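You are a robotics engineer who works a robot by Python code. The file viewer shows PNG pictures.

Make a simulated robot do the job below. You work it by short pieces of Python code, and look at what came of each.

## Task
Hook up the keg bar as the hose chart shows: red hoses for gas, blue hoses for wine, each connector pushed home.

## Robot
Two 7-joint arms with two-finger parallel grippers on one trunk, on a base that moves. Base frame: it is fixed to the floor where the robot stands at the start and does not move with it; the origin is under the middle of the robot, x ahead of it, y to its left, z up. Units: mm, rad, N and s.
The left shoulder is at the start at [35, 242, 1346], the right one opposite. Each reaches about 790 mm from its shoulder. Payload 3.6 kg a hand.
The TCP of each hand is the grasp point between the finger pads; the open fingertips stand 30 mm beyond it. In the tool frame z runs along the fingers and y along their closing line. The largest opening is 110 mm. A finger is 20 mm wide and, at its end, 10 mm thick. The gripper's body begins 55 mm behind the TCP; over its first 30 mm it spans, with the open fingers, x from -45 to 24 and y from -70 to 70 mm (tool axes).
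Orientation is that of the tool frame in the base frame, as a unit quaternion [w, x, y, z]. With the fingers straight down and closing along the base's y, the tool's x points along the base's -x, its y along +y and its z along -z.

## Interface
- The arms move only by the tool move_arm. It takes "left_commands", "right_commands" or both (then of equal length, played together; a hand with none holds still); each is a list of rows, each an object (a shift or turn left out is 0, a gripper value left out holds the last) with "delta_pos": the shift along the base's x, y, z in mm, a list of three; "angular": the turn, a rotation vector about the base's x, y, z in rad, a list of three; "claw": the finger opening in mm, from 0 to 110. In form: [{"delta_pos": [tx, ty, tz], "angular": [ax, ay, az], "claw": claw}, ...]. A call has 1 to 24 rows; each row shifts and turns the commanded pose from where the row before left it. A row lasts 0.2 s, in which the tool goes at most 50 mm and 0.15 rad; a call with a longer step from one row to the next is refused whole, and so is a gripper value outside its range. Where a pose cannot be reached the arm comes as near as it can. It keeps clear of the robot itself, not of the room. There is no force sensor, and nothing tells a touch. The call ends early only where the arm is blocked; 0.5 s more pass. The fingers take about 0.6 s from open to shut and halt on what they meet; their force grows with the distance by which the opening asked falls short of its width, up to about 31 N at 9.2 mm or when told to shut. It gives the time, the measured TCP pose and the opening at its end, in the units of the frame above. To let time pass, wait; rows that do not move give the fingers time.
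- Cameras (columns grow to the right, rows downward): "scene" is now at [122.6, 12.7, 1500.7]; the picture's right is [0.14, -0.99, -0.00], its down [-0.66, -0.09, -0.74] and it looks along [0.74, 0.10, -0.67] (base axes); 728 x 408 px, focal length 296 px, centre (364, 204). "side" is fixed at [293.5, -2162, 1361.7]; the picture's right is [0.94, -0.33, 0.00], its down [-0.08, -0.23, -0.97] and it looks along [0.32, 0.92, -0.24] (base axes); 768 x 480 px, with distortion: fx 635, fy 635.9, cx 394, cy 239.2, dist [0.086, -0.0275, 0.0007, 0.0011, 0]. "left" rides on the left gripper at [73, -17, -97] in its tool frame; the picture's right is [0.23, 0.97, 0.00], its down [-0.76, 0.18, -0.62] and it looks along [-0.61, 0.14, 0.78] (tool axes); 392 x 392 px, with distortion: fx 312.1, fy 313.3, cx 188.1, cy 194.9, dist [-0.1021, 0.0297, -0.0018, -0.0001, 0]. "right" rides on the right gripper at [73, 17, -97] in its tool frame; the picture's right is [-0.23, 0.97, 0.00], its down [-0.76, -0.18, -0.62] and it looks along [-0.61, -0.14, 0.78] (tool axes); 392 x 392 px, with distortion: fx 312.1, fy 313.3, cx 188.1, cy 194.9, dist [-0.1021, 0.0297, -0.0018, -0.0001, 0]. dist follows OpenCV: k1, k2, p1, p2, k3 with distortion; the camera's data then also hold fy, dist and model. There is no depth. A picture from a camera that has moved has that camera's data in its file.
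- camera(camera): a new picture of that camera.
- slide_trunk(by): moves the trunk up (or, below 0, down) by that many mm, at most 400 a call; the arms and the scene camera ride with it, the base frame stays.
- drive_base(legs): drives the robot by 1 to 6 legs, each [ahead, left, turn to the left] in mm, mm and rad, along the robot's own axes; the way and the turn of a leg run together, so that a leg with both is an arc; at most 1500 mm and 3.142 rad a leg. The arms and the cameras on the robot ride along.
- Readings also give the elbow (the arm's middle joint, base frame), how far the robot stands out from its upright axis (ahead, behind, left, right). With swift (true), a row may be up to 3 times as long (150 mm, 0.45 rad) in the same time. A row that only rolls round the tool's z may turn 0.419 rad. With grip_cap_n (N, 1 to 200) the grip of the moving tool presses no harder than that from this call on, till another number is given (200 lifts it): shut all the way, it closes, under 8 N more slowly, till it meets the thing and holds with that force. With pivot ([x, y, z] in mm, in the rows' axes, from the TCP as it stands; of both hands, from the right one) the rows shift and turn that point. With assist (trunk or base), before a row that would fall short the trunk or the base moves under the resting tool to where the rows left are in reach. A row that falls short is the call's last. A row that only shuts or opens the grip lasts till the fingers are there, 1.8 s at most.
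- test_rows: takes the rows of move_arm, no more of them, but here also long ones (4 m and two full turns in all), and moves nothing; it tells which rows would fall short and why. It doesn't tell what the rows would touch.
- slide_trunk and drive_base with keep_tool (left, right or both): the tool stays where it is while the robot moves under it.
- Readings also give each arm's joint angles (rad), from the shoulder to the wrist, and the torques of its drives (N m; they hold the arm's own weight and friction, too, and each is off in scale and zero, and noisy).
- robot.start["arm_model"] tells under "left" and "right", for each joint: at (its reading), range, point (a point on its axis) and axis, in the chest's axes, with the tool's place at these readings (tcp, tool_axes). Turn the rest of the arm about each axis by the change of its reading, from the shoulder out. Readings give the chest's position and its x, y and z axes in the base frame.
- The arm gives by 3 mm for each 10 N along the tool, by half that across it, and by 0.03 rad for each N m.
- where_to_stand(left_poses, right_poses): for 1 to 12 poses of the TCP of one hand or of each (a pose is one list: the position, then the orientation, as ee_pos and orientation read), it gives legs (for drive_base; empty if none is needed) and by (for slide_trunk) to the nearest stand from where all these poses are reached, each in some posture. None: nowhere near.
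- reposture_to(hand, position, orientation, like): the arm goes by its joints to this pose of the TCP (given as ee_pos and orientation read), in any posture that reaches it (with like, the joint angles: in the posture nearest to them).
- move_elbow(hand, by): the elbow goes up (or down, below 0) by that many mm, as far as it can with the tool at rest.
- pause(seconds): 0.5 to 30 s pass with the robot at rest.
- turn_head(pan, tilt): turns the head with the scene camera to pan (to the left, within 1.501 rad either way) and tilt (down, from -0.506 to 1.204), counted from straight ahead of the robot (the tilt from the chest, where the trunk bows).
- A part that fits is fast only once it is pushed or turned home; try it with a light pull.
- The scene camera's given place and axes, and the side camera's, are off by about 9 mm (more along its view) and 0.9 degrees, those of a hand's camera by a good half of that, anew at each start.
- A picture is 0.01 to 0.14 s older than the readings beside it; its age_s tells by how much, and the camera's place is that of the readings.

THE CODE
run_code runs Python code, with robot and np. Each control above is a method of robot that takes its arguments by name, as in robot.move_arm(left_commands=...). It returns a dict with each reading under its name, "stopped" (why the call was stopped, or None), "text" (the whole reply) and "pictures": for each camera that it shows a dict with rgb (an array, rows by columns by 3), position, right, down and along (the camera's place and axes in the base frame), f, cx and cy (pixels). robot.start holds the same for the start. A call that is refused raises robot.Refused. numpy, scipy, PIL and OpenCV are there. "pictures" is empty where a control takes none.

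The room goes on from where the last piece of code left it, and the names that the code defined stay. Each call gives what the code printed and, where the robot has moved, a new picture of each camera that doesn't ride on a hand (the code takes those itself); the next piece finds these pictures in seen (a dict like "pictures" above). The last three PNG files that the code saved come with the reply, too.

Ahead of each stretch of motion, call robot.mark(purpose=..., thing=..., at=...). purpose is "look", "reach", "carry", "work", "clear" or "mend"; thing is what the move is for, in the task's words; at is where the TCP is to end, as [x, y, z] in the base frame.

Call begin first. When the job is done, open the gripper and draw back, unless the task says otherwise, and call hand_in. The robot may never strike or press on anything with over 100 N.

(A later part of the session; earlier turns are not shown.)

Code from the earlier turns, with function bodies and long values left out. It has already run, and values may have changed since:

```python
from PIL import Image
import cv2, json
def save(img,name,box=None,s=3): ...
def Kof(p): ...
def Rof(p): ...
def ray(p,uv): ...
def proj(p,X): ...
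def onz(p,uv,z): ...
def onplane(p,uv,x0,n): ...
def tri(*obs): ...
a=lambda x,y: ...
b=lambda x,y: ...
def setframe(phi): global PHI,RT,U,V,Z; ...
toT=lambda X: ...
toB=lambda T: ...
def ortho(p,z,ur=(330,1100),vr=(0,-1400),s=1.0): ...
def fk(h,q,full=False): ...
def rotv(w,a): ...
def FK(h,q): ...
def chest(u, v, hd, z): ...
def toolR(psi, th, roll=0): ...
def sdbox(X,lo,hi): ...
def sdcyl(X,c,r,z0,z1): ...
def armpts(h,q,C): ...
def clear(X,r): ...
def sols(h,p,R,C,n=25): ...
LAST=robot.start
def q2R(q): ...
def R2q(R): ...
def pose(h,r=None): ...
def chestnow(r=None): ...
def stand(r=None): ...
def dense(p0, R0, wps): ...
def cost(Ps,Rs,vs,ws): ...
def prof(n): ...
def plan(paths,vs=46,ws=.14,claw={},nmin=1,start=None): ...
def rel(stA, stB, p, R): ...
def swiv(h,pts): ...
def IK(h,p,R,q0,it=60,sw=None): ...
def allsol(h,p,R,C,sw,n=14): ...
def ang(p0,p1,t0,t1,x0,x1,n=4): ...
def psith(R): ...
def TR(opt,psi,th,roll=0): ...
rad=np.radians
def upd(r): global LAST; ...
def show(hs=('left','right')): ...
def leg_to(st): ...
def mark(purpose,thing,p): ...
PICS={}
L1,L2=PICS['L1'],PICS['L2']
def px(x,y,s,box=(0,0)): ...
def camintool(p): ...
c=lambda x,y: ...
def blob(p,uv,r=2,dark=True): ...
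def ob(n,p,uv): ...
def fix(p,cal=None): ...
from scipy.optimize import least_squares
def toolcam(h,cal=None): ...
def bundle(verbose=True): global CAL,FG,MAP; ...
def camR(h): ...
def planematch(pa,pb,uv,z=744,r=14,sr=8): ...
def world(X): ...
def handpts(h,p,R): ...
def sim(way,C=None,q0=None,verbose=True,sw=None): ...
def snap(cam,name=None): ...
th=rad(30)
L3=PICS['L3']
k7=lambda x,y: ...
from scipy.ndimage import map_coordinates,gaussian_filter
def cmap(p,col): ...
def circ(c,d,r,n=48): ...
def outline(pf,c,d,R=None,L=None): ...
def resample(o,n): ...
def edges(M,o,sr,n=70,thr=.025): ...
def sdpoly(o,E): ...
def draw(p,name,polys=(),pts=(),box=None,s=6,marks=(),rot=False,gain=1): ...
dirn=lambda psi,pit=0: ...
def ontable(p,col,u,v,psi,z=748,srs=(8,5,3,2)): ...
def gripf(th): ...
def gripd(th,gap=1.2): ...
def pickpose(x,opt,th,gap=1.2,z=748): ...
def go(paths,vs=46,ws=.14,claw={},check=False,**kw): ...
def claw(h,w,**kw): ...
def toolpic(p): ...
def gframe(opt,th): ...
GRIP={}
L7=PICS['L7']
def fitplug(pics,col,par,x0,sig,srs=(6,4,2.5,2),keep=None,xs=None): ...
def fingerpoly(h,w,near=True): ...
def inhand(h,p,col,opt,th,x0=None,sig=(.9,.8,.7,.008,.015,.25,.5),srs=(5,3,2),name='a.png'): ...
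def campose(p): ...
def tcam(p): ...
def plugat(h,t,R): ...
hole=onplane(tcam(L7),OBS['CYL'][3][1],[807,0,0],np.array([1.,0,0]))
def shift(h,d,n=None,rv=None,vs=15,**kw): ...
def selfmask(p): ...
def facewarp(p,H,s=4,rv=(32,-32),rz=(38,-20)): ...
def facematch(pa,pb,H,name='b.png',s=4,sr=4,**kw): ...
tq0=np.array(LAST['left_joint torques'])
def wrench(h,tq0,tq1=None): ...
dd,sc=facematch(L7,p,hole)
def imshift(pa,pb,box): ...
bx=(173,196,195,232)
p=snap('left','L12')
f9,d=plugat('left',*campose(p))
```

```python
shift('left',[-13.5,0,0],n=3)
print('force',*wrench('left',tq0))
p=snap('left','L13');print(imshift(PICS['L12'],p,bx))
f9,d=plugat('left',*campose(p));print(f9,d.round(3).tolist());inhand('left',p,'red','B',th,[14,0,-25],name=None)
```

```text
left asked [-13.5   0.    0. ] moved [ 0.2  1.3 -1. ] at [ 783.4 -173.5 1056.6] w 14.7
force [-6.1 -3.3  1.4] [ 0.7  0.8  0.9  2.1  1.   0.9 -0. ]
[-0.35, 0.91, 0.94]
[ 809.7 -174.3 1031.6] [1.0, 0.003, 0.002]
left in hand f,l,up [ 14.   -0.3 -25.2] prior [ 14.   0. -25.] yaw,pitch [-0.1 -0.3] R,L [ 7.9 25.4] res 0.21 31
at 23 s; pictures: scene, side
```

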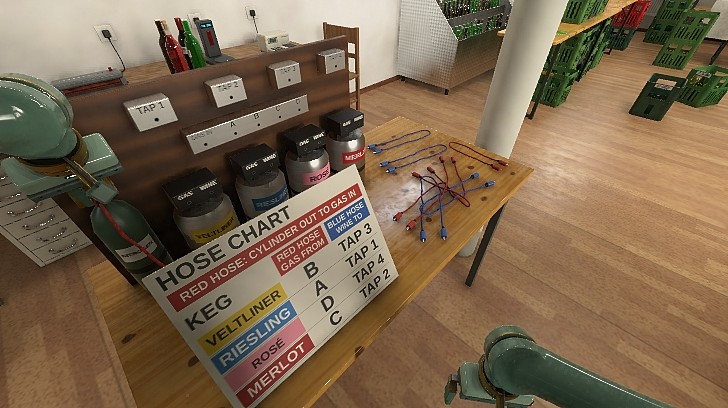

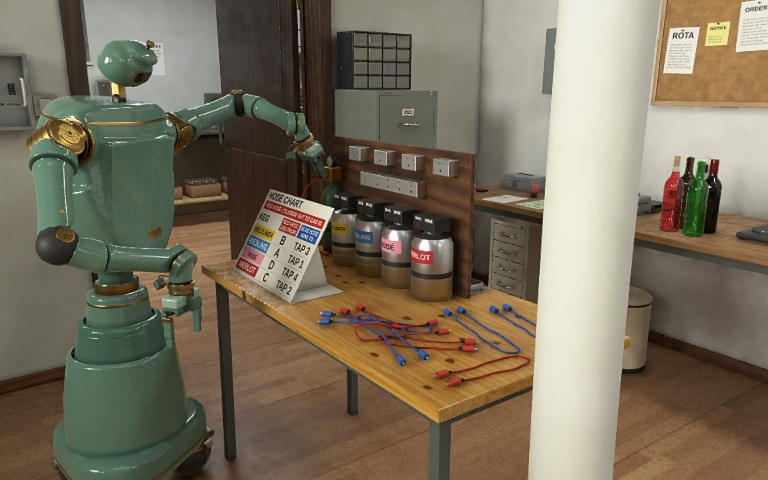

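```python
def release(h,back=(-25,0,35),du=0,w=32):
    rows=[{'delta_pos':toB([du,0,0]).tolist()}] if du else []
    rows+=[{'claw':w}]
    upd(robot.move_arm(**{h+'_commands':rows}));print(h,'open',LAST[h+'_gripper_width'],pose(h)[0]);GRIP.pop(h,None)
t=pose('left')[0]
hv=np.array([690,-215,1075.])
mark('clear','red hose at cylinder OUT',t+[-20,0,35])
release('left',du=4.5)
p=snap('left','L14');draw(p,'b.png',box=(110,100,250,280),s=6,gain=1.3,rot=True)
mark('reach','red hose, other connector',hv)
go({'left':[(t+[-18,0,35],TR('B',0,th)),([725,-190,1095],TR('B',-.6,rad(22))),(hv,TR('B',-np.pi/2,rad(8)))]},check=True);show(['left'])
p=snap('left','L15');draw(p,'a.png',s=3)
save(snap('scene')['rgb'],'c.png',(40,130,240,370),5)
```

```text
left open 31.2 [ 783.5 -174.8 1058.1]
left rows 14 bad [] clear (13, 'cyl', 0) maxdq 0.17 q [-0.37, 1.98, 0.45, 1.83, 2.37, -1.5, 0.21] elbow [ 600.6   84.  1302.8]
arm-arm 373
left at [ 689.3 -214.5 1074.5] err [-0.7  0.5 -0.5] rot err [ 0.2 -0.2 -0.1] w 31.2
t 27.2 stand [86.279, -101.855, -0.933] chest [ 116.2 -140.2 1201.5]
left [ 689.3 -214.5 1074.5] yaw of y 89.9 tilt -7.8 w 31.2 q [-0.46, 1.92, 0.59, 1.83, 2.34, -1.58, 0.27] sw 1.75 elbow [ 605.5   87.7 1285.6] (46, 'cyl')
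at 27 s; pictures: scene, side, b.png, a.png, c.png
```

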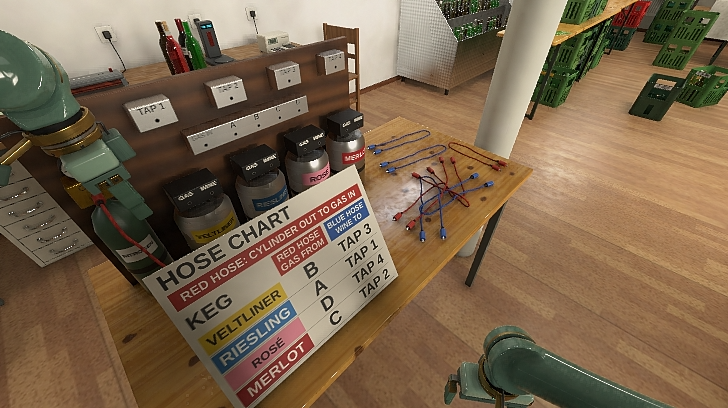

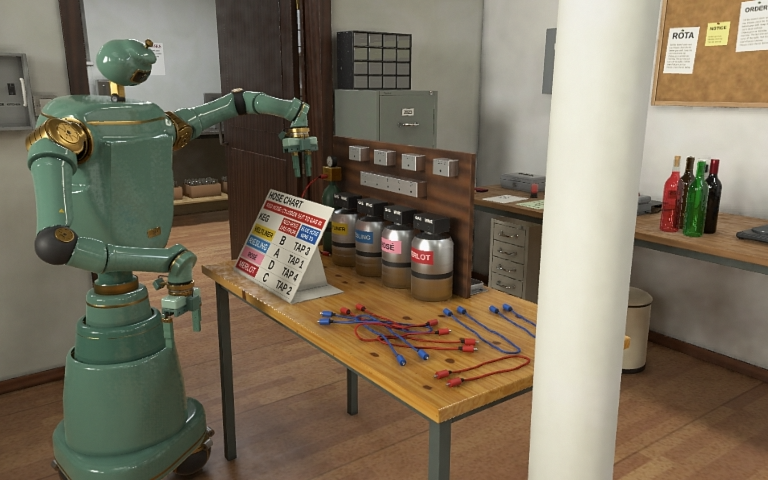

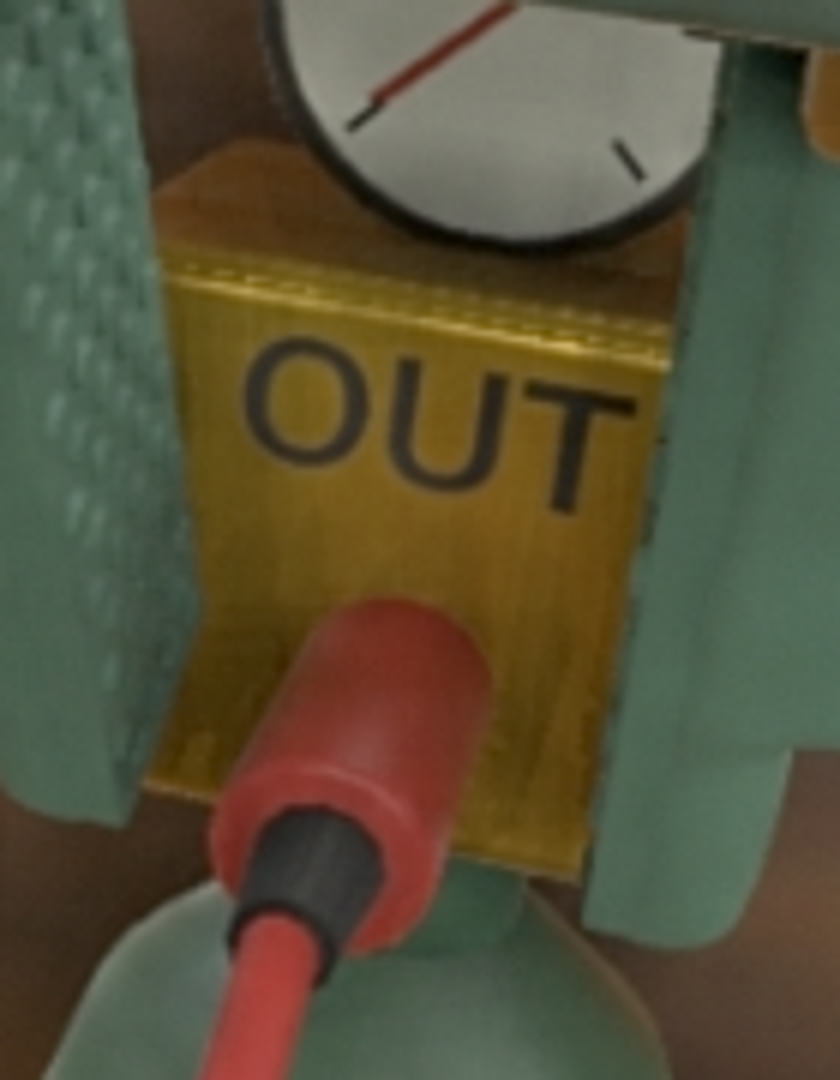

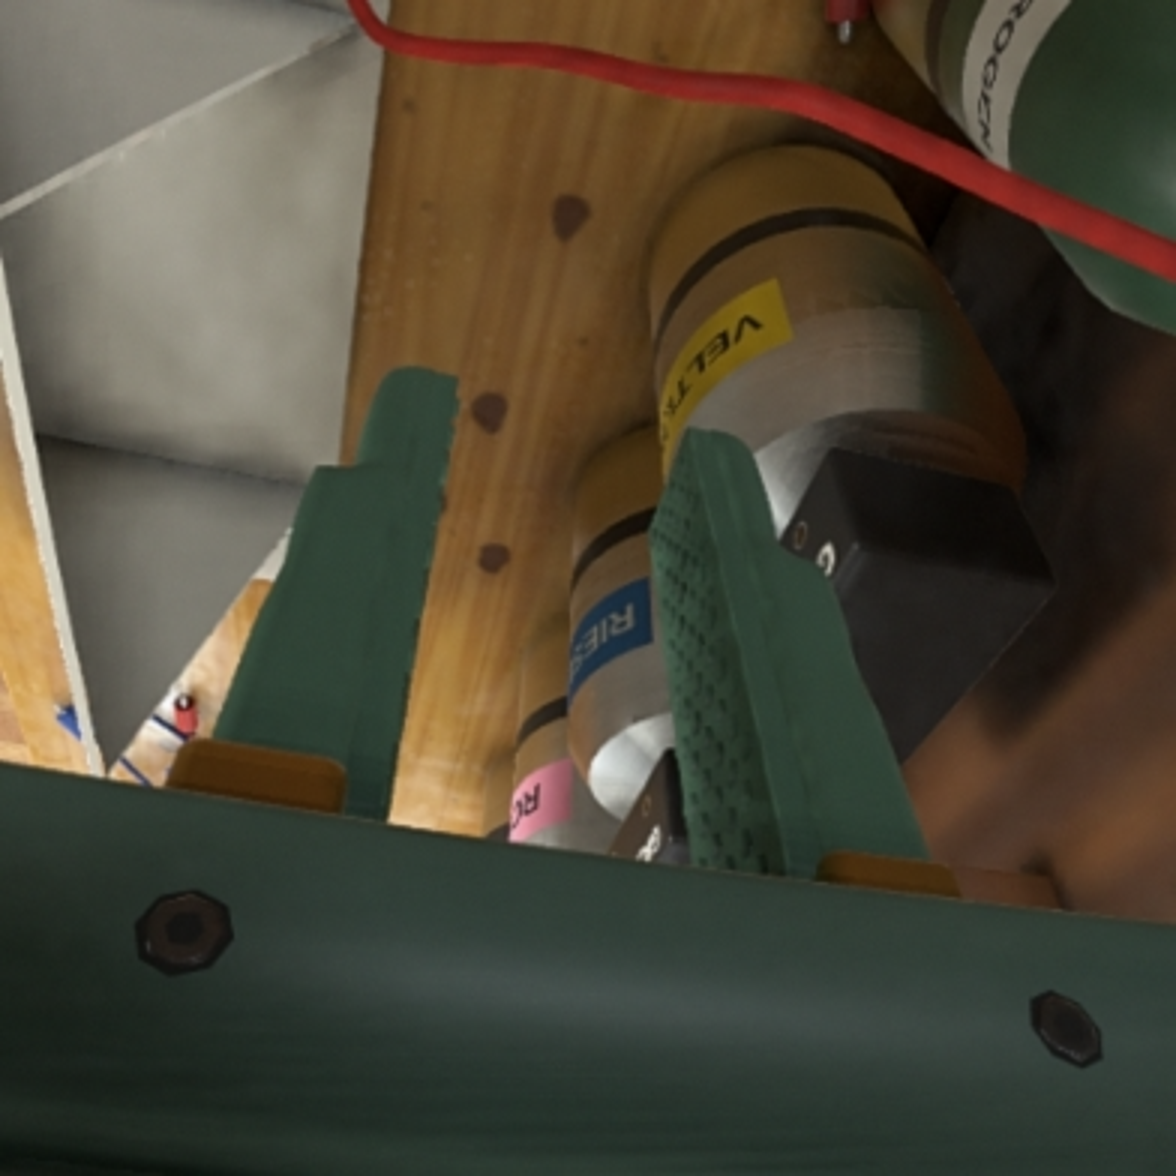

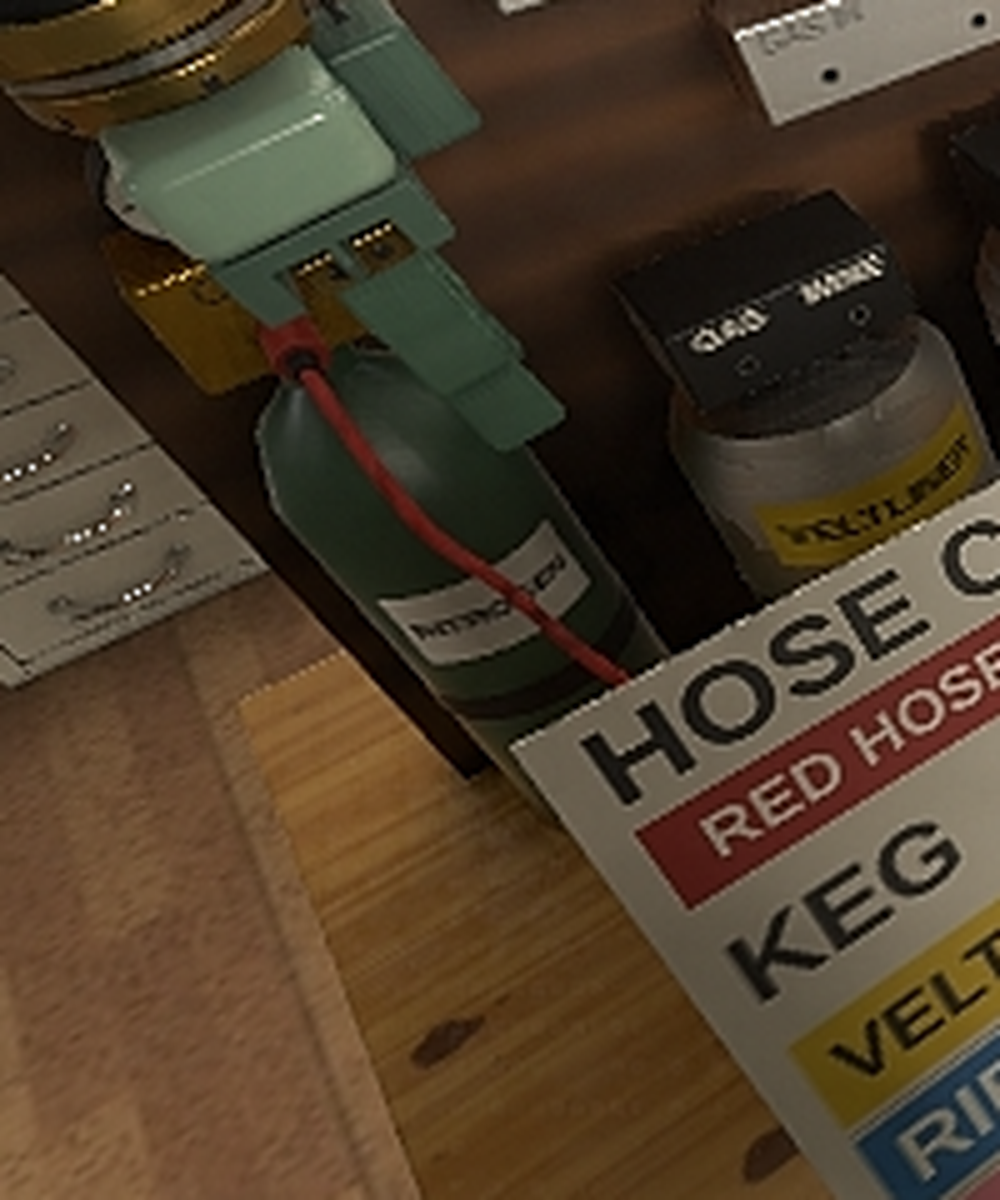

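```python
p=PICS['L15'];tc=tcam(p)
for z in (748,780,820): print(z,onz(tc,px(845,40,3),z),onz(tc,px(845,15,3),z))
print(onz(tc,px(350,0,3),748),tc['position'])
draw(p,'a.png',box=(250,0,330,50),s=12,gain=1.5)
s=snap('side');draw(s,'b.png',box=(270,150,370,290),s=8,gain=1.4)
draw(PICS['L7'],'c.png',s=2.5,rot=True)
```

```text
748 [ 796.2 -213.3  748. ] [ 792.4 -204.9  748. ]
780 [ 786.5 -207.2  780. ] [ 783.  -199.4  780. ]
820 [ 774.3 -199.5  820. ] [ 771.1 -192.5  820. ]
[ 603.7 -246.5  748. ] [ 672.4 -135.2 1153.9]
at 27 s; pictures: a.png, b.png, c.png
```

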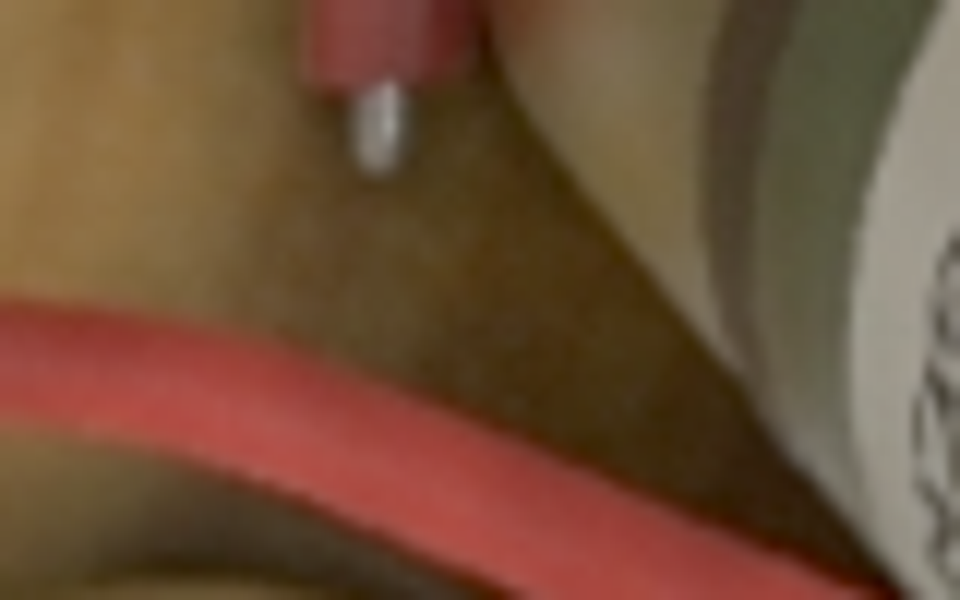

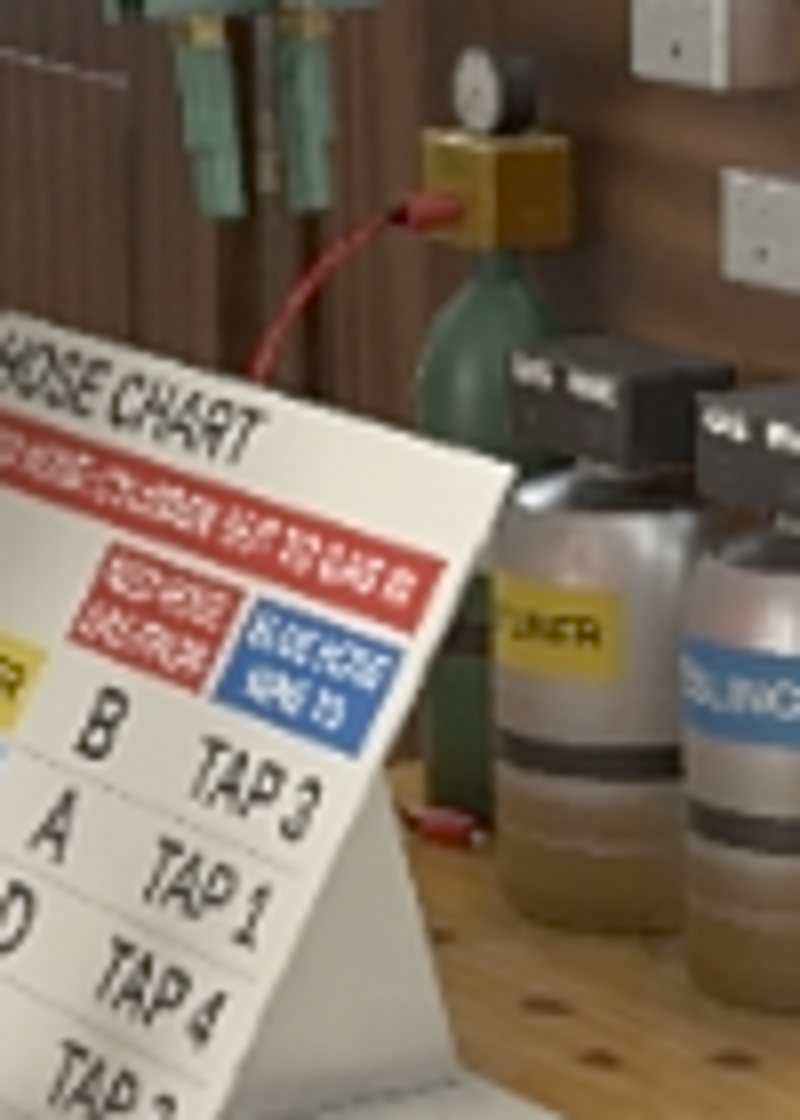

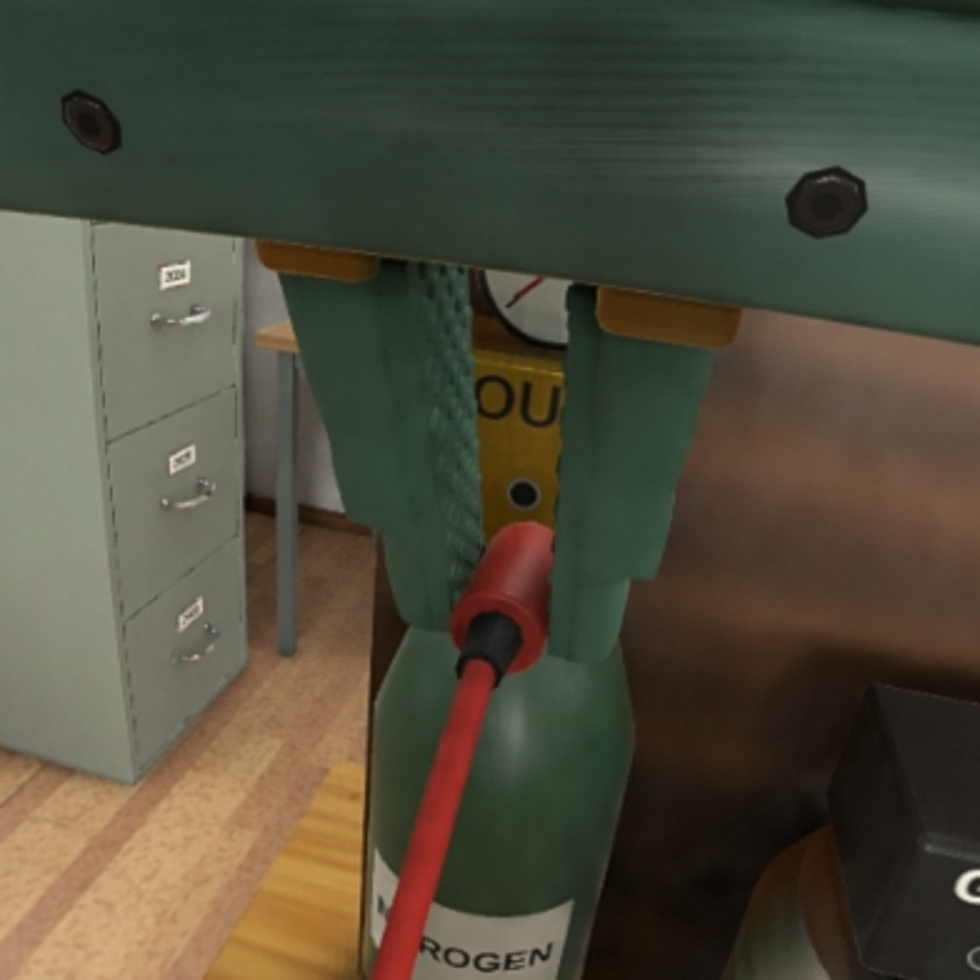

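```python
hv=np.array([700,-100,900.])
mark('reach','red hose behind its free connector',hv)
go({'left':[([690,-125,1070],TR('B',rad(-75),rad(10))),(hv,TR('B',rad(-50),rad(12)))]},check=True);show(['left'])
p=snap('left','L16');draw(p,'a.png',s=3,rot=True,gain=1.2)
def orthoT(tc,z,ur,vr,s,name='b.png',gain=1.2):
    us=np.arange(ur[1],ur[0],-1/s);vs=np.arange(vr[0],vr[1],-1/s)
    UU,VV=np.meshgrid(us,vs,indexing='ij');X=np.stack([UU,VV,np.full_like(UU,z)],-1).reshape(-1,3)
    uv=proj(tc,X).reshape(len(us),len(vs),2).astype(np.float32)
    cc=(X-tc['position'])@Rof(tc);uv[((cc[:,2]<=0)|(np.hypot(cc[:,0],cc[:,1])>1.6*cc[:,2])).reshape(UU.shape)]=-99
    im=cv2.remap(np.ascontiguousarray(tc['rgb']),uv[...,0],uv[...,1],cv2.INTER_CUBIC);im=((im/255.)**(1/gain)*255).astype(np.uint8)
    st=100 if s<2 else 50 if s<4 else 20
    for u in range(int(np.ceil(ur[0]/st))*st,int(ur[1]),st):
        y=int((ur[1]-u)*s);cv2.putText(im,str(u),(2,y+4),0,.45,(255,255,255),1)
        for v in range(int(np.ceil(vr[1]/st))*st,int(vr[0]),st): cv2.circle(im,(int((vr[0]-v)*s),y),1,(255,255,255),-1)
    for v in range(int(np.ceil(vr[1]/st))*st,int(vr[0]),st): cv2.putText(im,str(v),(int((vr[0]-v)*s)-20,14),0,.45,(255,255,255),1)
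    if name: Image.fromarray(im).save(name)
    return im
orthoT(tcam(p),746,(590,880),(-50,-320),4);
```

```text
left rows 7 bad [] clear (45, 'cyl', 0) maxdq 0.48 q [1.34, 1.67, -1.61, 2.0, 1.65, -1.17, 0.78] elbow [ 572.5  176.6 1198.4]
arm-arm 373
left at [699.7 -99.5 901.9] err [-0.3  0.5  1.9] rot err [-0.3 -0.1 -0.4] w 31.2
t 28.9 stand [86.279, -101.855, -0.933] chest [ 116.2 -140.2 1201.4]
left [699.7 -99.5 901.9] yaw of y 129.6 tilt -12.2 w 31.2 q [-0.23, 1.02, 0.4, 2.0, 1.66, -1.89, 0.82] sw 1.05 elbow [ 520.7  176.3 1044.4] (65, 'chart')
at 29 s; pictures: scene, side, a.png, b.png
```

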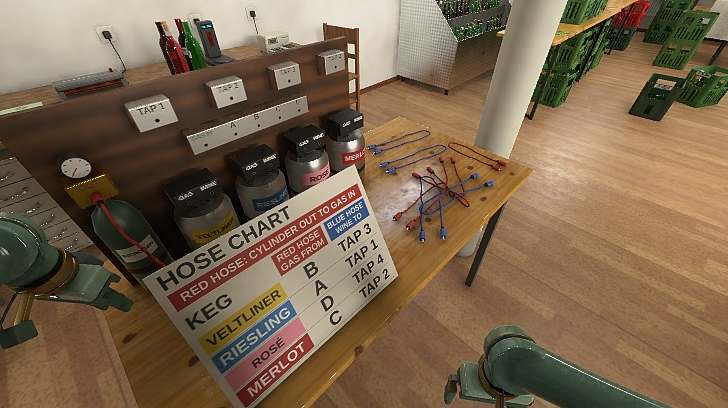

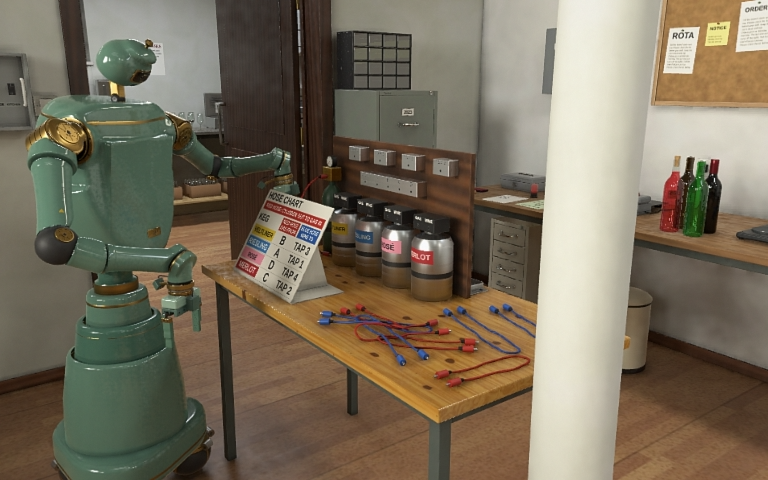

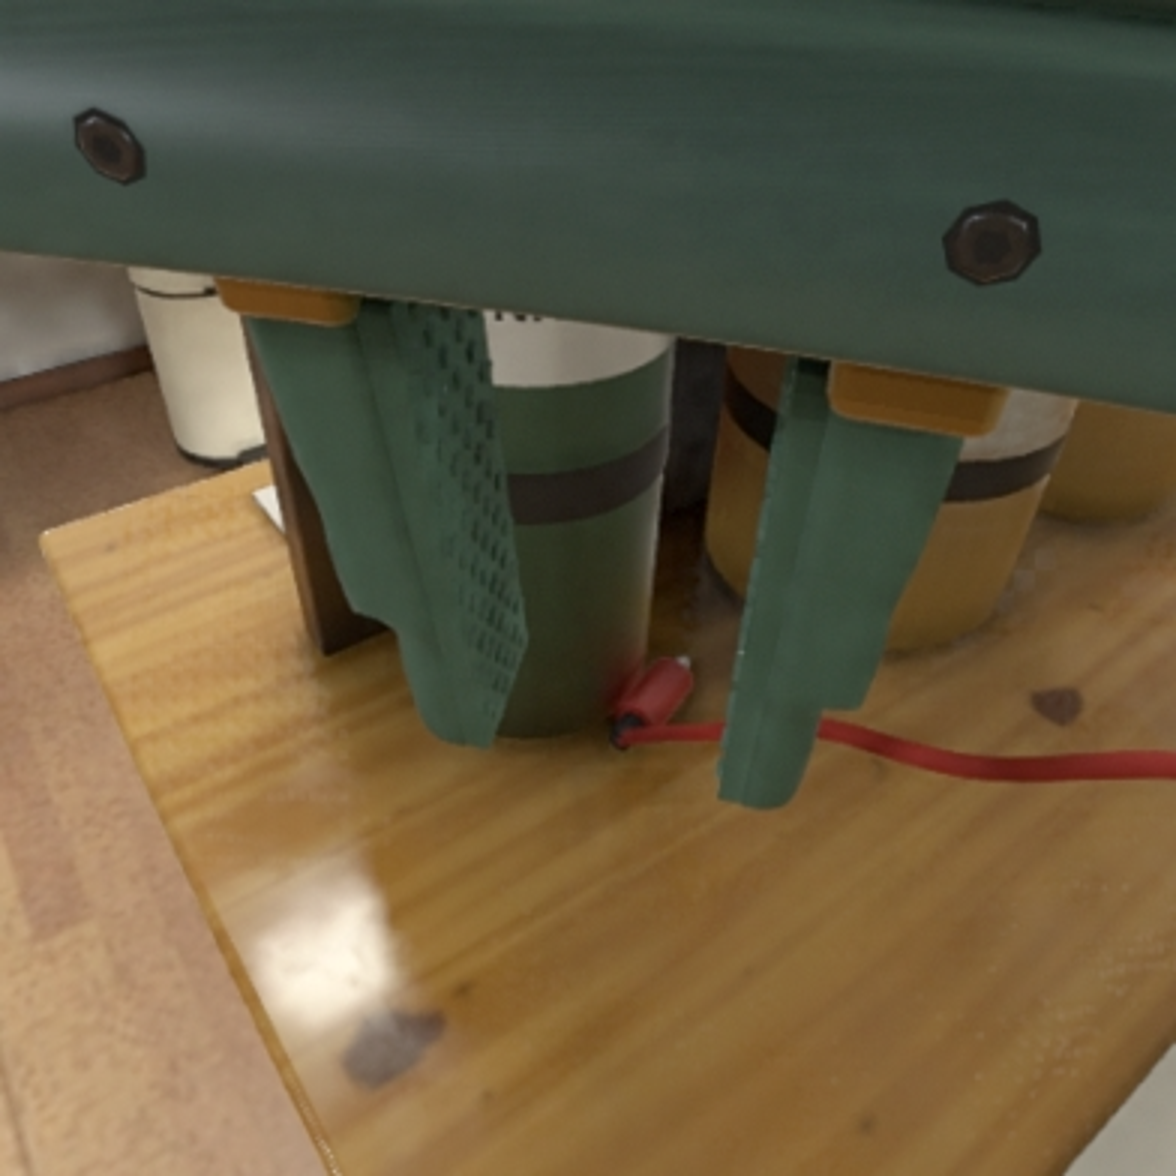

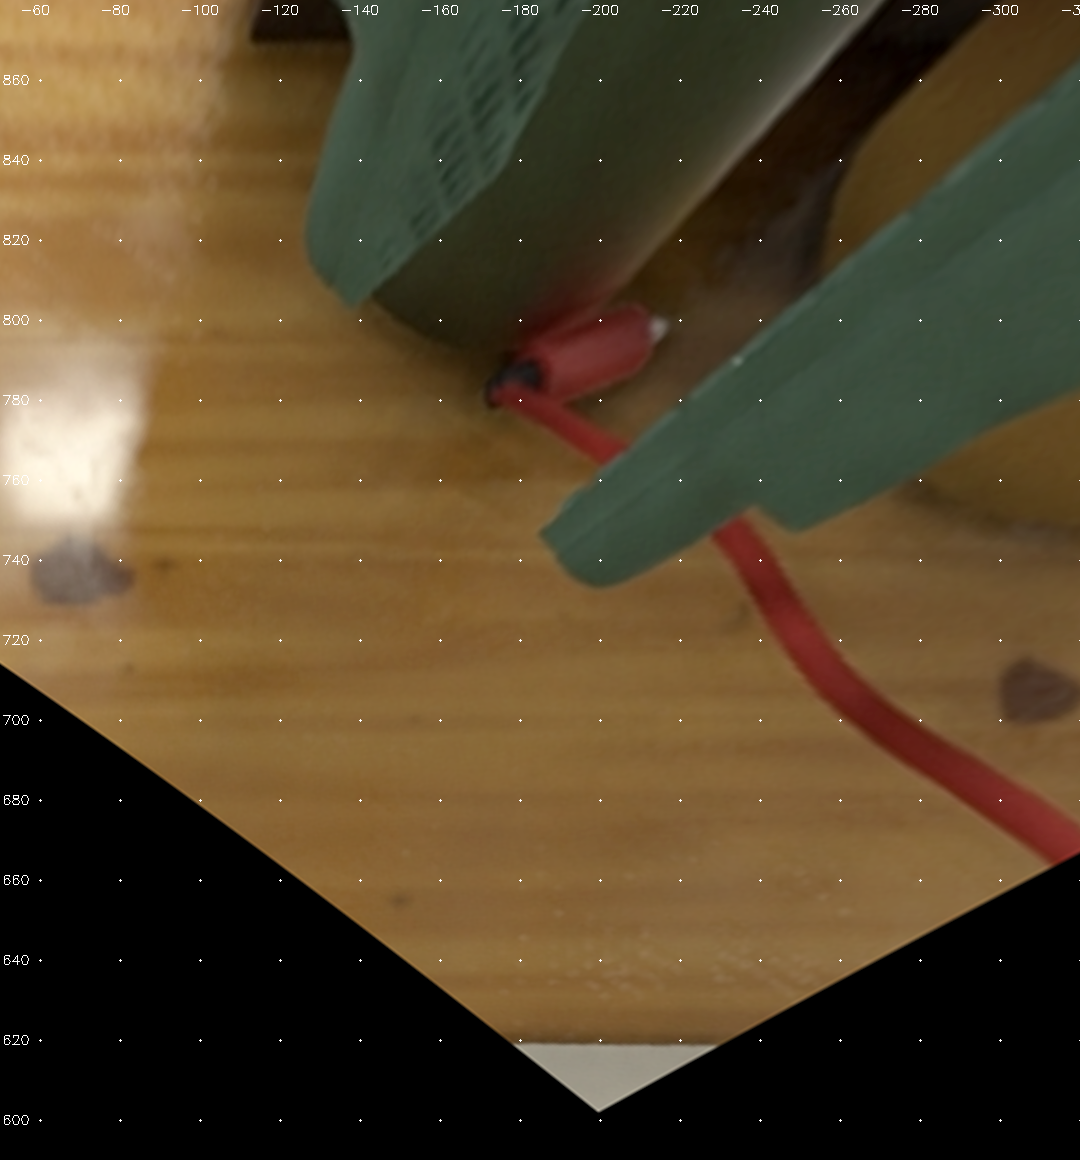

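```python
def hosetrace(p,col,seed,dia=5.6):
    tc=tcam(p);M=cmap(p,col);seed=np.array(seed,float);out=[]
    for i,s in enumerate(seed):
        t=seed[min(i+1,len(seed)-1)]-seed[max(i-1,0)];t/=np.linalg.norm(t);n=np.array([-t[1],t[0]]);k=np.arange(-16,16.01,.2)
        v=np.mean([map_coordinates(M,(s+t*j+k[:,None]*n).T[::-1],order=1,mode='nearest') for j in(-2,-1,0,1,2)],0)
        j=np.argmax(np.where(np.abs(k)<6,v,-9));l=r=j;bg=np.percentile(v,25);hm=(v[j]+bg)/2
        while l>0 and v[l]>hm:l-=1
        while r<len(k)-1 and v[r]>hm:r+=1
        a_,b_=ray(tc,s+n*k[l])[1],ray(tc,s+n*k[r])[1];w=np.arccos(a_@b_);d=(a_+b_)/np.linalg.norm(a_+b_)
        out.append(tc['position']+d*dia/w);print(s,'w px %.1f'%(k[r]-k[l]),out[-1])
    return np.array(out)
r3=lambda x,y:(391-(x/3-.5),391-(y/3-.5))
p=PICS['L16']
print('lower leg');hosetrace(p,'red',[r3(*q) for q in [(660,733),(690,732),(850,735),(900,750),(960,766),(1050,768),(1120,767),(1160,766)]])
print('L3 check');hosetrace(L3,'red',[px(*q,3) for q in [(544,35),(547,10)]]);hosetrace(L3,'red',[px(*q,3) for q in [(824,95),(840,55),(860,12)]])
print('upper leg');hosetrace(PICS['L15'],'red',[px(*q,3) for q in [(1150,240),(1000,185),(850,115),(700,88),(550,55),(420,47),(375,28),(360,10)]])
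x,o,E,e=ontable(p,'red',790,-194,rad(-65),srs=(5,3,2));print(x,np.degrees(x[2]))
tc=tcam(p);print([onz(tc,r3(*q),740) for q in [(505,738),(560,733),(600,722)]],onz(tc,r3(622,737),748))
draw(p,'a.png',[o],[E],(110,110,230,200),9,rot=True,gain=1.3)
```

```text
lower leg
[171.5 147.2] w px 18.8 [678.4 -89.4 905.1]
[161.5 147.5] w px 5.8 [ 772.5 -195.5  744.7]
[108.2 146.5] w px 7.6 [ 714.3 -190.4  801.9]
[ 91.5 141.5] w px 7.6 [ 704.  -198.   800.7]
[ 71.5 136.2] w px 7.8 [ 691.2 -204.5  803.1]
[ 41.5 135.5] w px 8.0 [ 675.7 -217.   808. ]
[ 18.2 135.8] w px 9.0 [ 661.7 -209.3  828.6]
[  4.8 136.2] w px 9.0 [ 656.2 -215.7  829.6]
L3 check
[180.8  11.2] w px 12.2 [ 646.2 -321.   742. ]
[181.8   2.8] w px 12.6 [ 646.1 -316.1  742.9]
[274.2  31.2] w px 12.8 [ 687.1 -310.8  751.9]
[279.5  17.8] w px 12.0 [ 691.8 -313.2  738.3]
[286.2   3.5] w px 12.2 [ 692.7 -308.   734.5]
upper leg
[382.8  79.5] w px 12.6 [ 775.8 -177.5 1012.9]
[332.8  61.2] w px 14.0 [ 743.8 -173.7 1019.1]
[282.8  37.8] w px 13.4 [ 723.1 -173.8 1004.7]
[232.8  28.8] w px 10.2 [ 708.7 -189.1  954.8]
[182.8  17.8] w px 8.2 [ 679.8 -205.9  901.5]
[139.5  15.2] w px 7.4 [ 645.2 -219.2  875. ]
[124.5   8.8] w px 6.2 [ 626.3 -230.1  831.5]
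[119.5   2.8] w px 6.2 [ 622.5 -223.6  837.5]
[ 787.9 -192.6   -1.2] -69.58396253567653
[array([ 808.2, -147. ,  740. ]), array([ 799.9, -163.1,  740. ]), array([ 796.3, -176.8,  740. ])] [ 781.6 -174.3  748. ]
at 29 s; pictures: a.png
```

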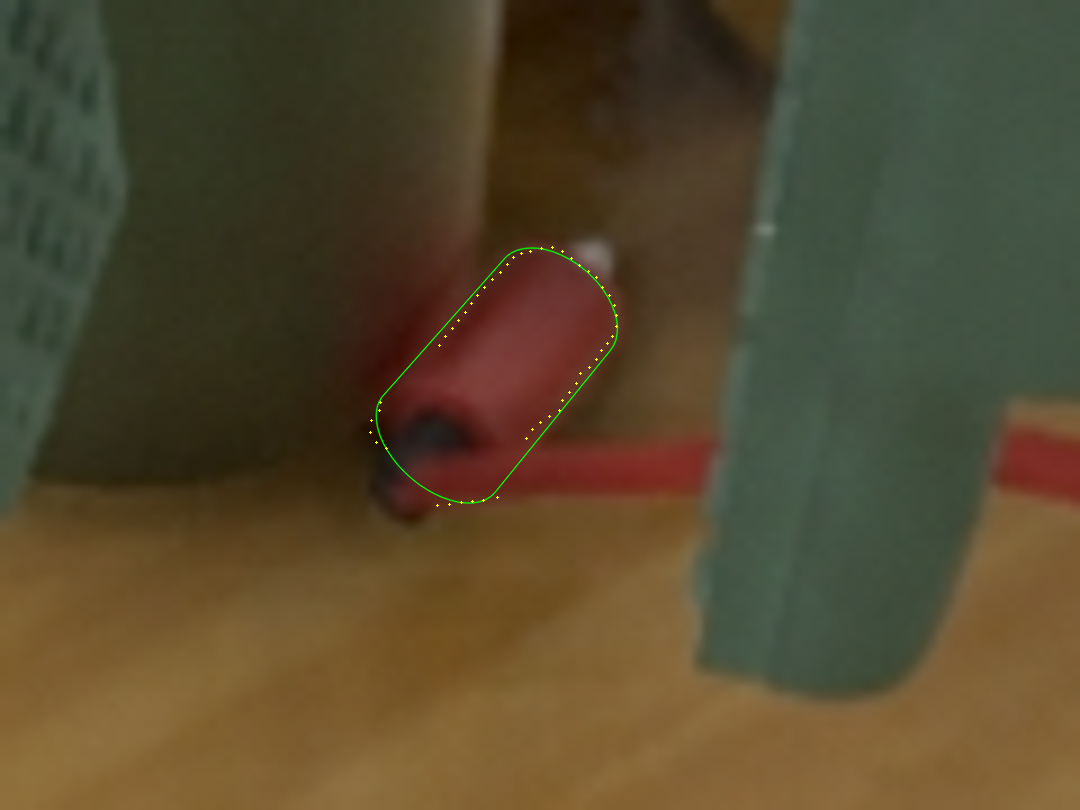

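```python
psi=rad(-70);fw=dirn(psi);lf=np.cross(Z,fw)
kink=np.array([781.6,-174.3,748])
def hookpose(df,dl,dz,w=110):
    # far finger's inner front corner at kink + df ahead, dl to the far side
    t=kink+fw*df+lf*dl-fw*23.7-lf*w/2;t[2]=772.2+dz;return t
Rk=TR('B',psi,th);hv=hookpose(-22,3,14)
print(hv)
mark('reach','free connector of the red hose',hv)
go({'left':[(hv+[0,10,40],Rk),(hv,Rk)]},vs=35,claw={'left':110},check=True);show(['left'])
p=snap('left','L17');draw(p,'a.png',s=3,rot=True,gain=1.3)
orthoT(tcam(p),748,(740,840),(-120,-240),8,gain=1.4);
```

```text
[ 717.1 -149.1  786.2]
left rows 6 bad [] clear (44, 'cyl', 6) maxdq 0.22 q [-0.16, 0.86, 0.15, 1.69, 1.36, -1.14, -0.05] elbow [496.2 154.6 998.5]
arm-arm 373
left at [ 716.1 -147.4  785.9] err [-1.   1.8 -0.3] rot err [0.2 0.2 0.2] w 110.3
t 30.5 stand [86.279, -101.855, -0.933] chest [ 116.3 -140.4 1201.1]
left [ 716.1 -147.4  785.9] yaw of y 110.2 tilt -29.8 w 110.3 q [-0.08, 0.62, 0.33, 1.69, 1.31, -1.41, -0.12] sw 0.72 elbow [461.4 121.5 951.6] (44, 'cyl')
at 31 s; pictures: scene, side, a.png, b.png
```

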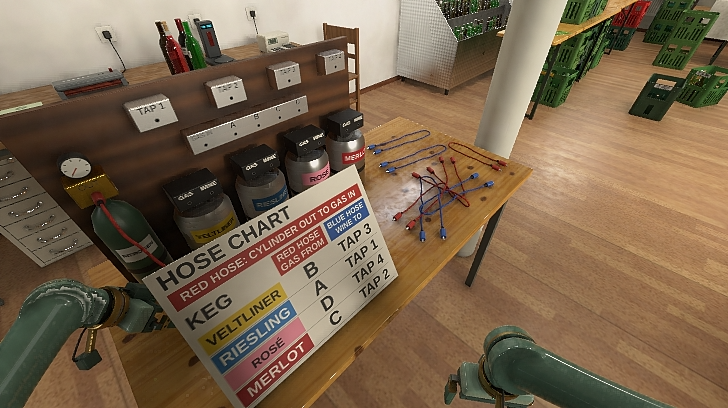

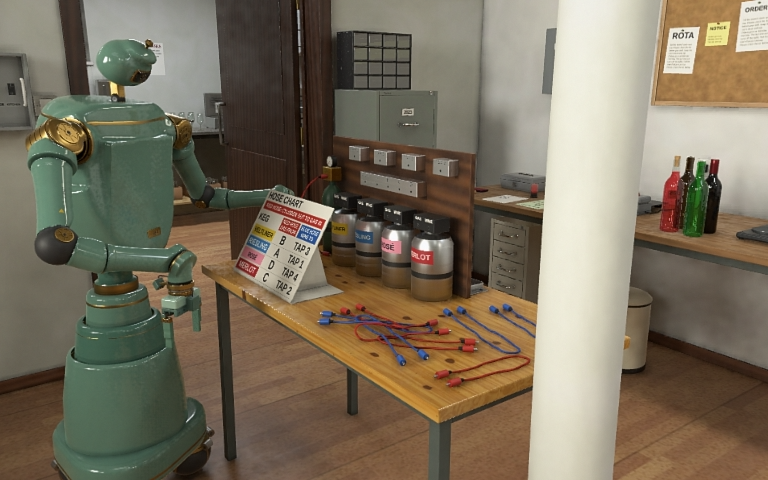

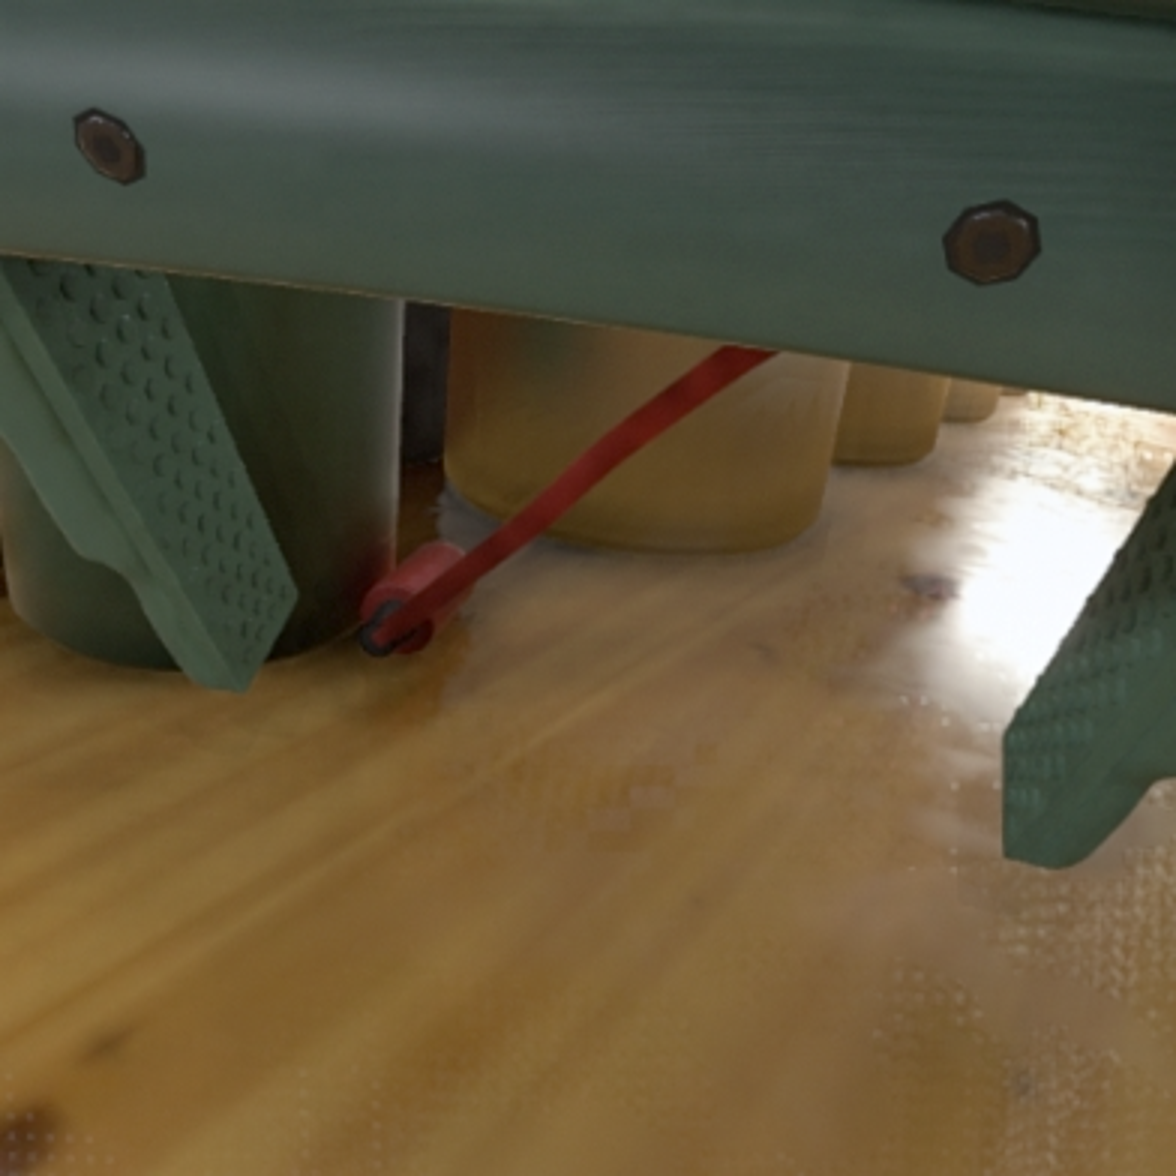

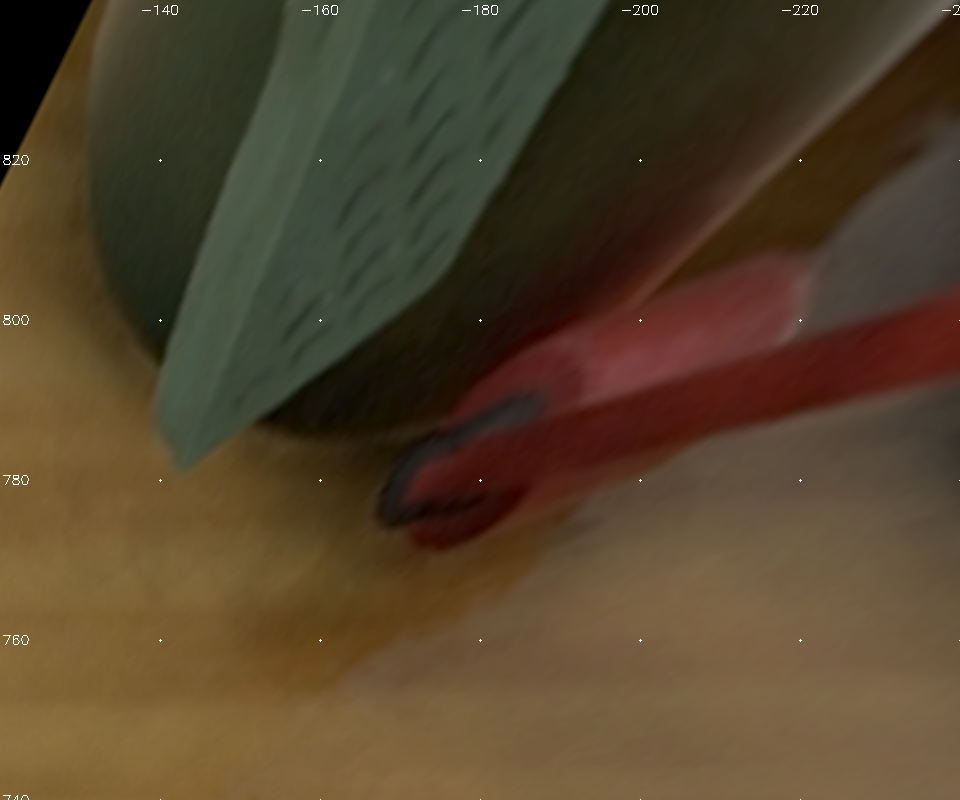

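```python
L16,L17=PICS['L16'],PICS['L17']
sil=[(L17,r3(402,330)),(L17,r3(398,500)),(L17,r3(2,560)),(L16,r3(668,380)),(L16,r3(655,560)),(L2,px(950,345,3)),(L2,px(1000,465,3)),(L7,(391-(375/2.5-.5),391-(800/2.5-.5))),(L7,(391-(627/2.5-.5),391-(800/2.5-.5)))]
rays=[ray(tcam(p),uv) for p,uv in sil]
def f(x): return [abs((x[0]-o[0])*v[1]-(x[1]-o[1])*v[0])/np.hypot(v[0],v[1])-x[2] for o,v in rays]
s=least_squares(f,[836,-174,41]);print(s.x,s.fun)
cyl=s.x
K,e=tri((tcam(L16),r3(622,737)),(tcam(L17),r3(378,637)));print('kink',K,e)
K2,e=tri((tcam(L16),r3(634,716)),(tcam(L17),r3(397,619)));print('rear face',K2,e)
print('base',[onz(tcam(L17),r3(*q),740) for q in [(130,665),(290,655),(350,630)]])
for df in (0,2,4,6):
  for dl in (4,5):
    t=kink+fw*df+lf*dl;print(df,dl,[round(np.linalg.norm((t+fw*a_+lf*b_)[:2]-cyl[:2])-cyl[2],1) for a_,b_ in [(0,5),(0,10),(-10,17),(-28,22)]])
```

```text
[ 835.9 -175.2   40.2] [ 0.9  1.4  0.1 -0.4  0.7 -1.9 -1.  -0.1  0.3]
kink [ 782.5 -175.1  746.6] [0. 0.]
rear face [ 787.6 -184.7  745.7] [0.6 0.6]
base [array([ 815.7, -142.9,  740. ]), array([ 798.1, -166.6,  740. ]), array([ 798.2, -182.6,  740. ])]
0 4 [np.float64(5.8), np.float64(1.3), np.float64(1.6), np.float64(13.2)]
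0 5 [np.float64(4.9), np.float64(0.4), np.float64(0.9), np.float64(12.8)]
2 4 [np.float64(5.0), np.float64(0.4), np.float64(0.2), np.float64(11.5)]
2 5 [np.float64(4.1), np.float64(-0.5), np.float64(-0.5), np.float64(11.0)]
4 4 [np.float64(4.2), np.float64(-0.4), np.float64(-1.1), np.float64(9.7)]
4 5 [np.float64(3.3), np.float64(-1.3), np.float64(-1.9), np.float64(9.2)]
6 4 [np.float64(3.6), np.float64(-1.1), np.float64(-2.4), np.float64(8.0)]
6 5 [np.float64(2.6), np.float64(-2.1), np.float64(-3.2), np.float64(7.5)]
at 31 s; pictures: none, as the robot has not moved
```

```python
psi=rad(-15);fw=dirn(psi);lf=np.cross(Z,fw);Rk=TR('B',psi,th)
hv=np.array([760,-143,803.])
mark('mend','red hose at its free connector',hv)
go({'left':[([735,-138,803],TR('B',rad(-48),th)),(hv,Rk)]},vs=30,claw={'left':34},check=True);show(['left'])
p=snap('left','L18');draw(p,'a.png',s=3,rot=True,gain=1.3,marks=[proj(tcam(p),K)])
```

```text
left rows 8 bad [] clear (36, 'cyl', 8) maxdq 0.18 q [0.03, 0.65, 0.16, 1.75, 0.79, -1.54, 1.13] elbow [478.4  99.3 950.9]
arm-arm 373
left at [ 762.3 -142.8  803.4] err [2.3 0.2 0.4] rot err [ 0.2 -0.1  0. ] w 33.5
t 32.6 stand [86.279, -101.855, -0.933] chest [ 116.3 -140.4 1201.1]
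left [ 762.3 -142.8  803.4] yaw of y 165.0 tilt -30.1 w 33.5 q [0.13, 0.38, 0.38, 1.74, 0.66, -1.64, 0.86] sw 0.33 elbow [436.2  41.5 912.1] (34, 'cyl')
at 33 s; pictures: scene, side, a.png
```

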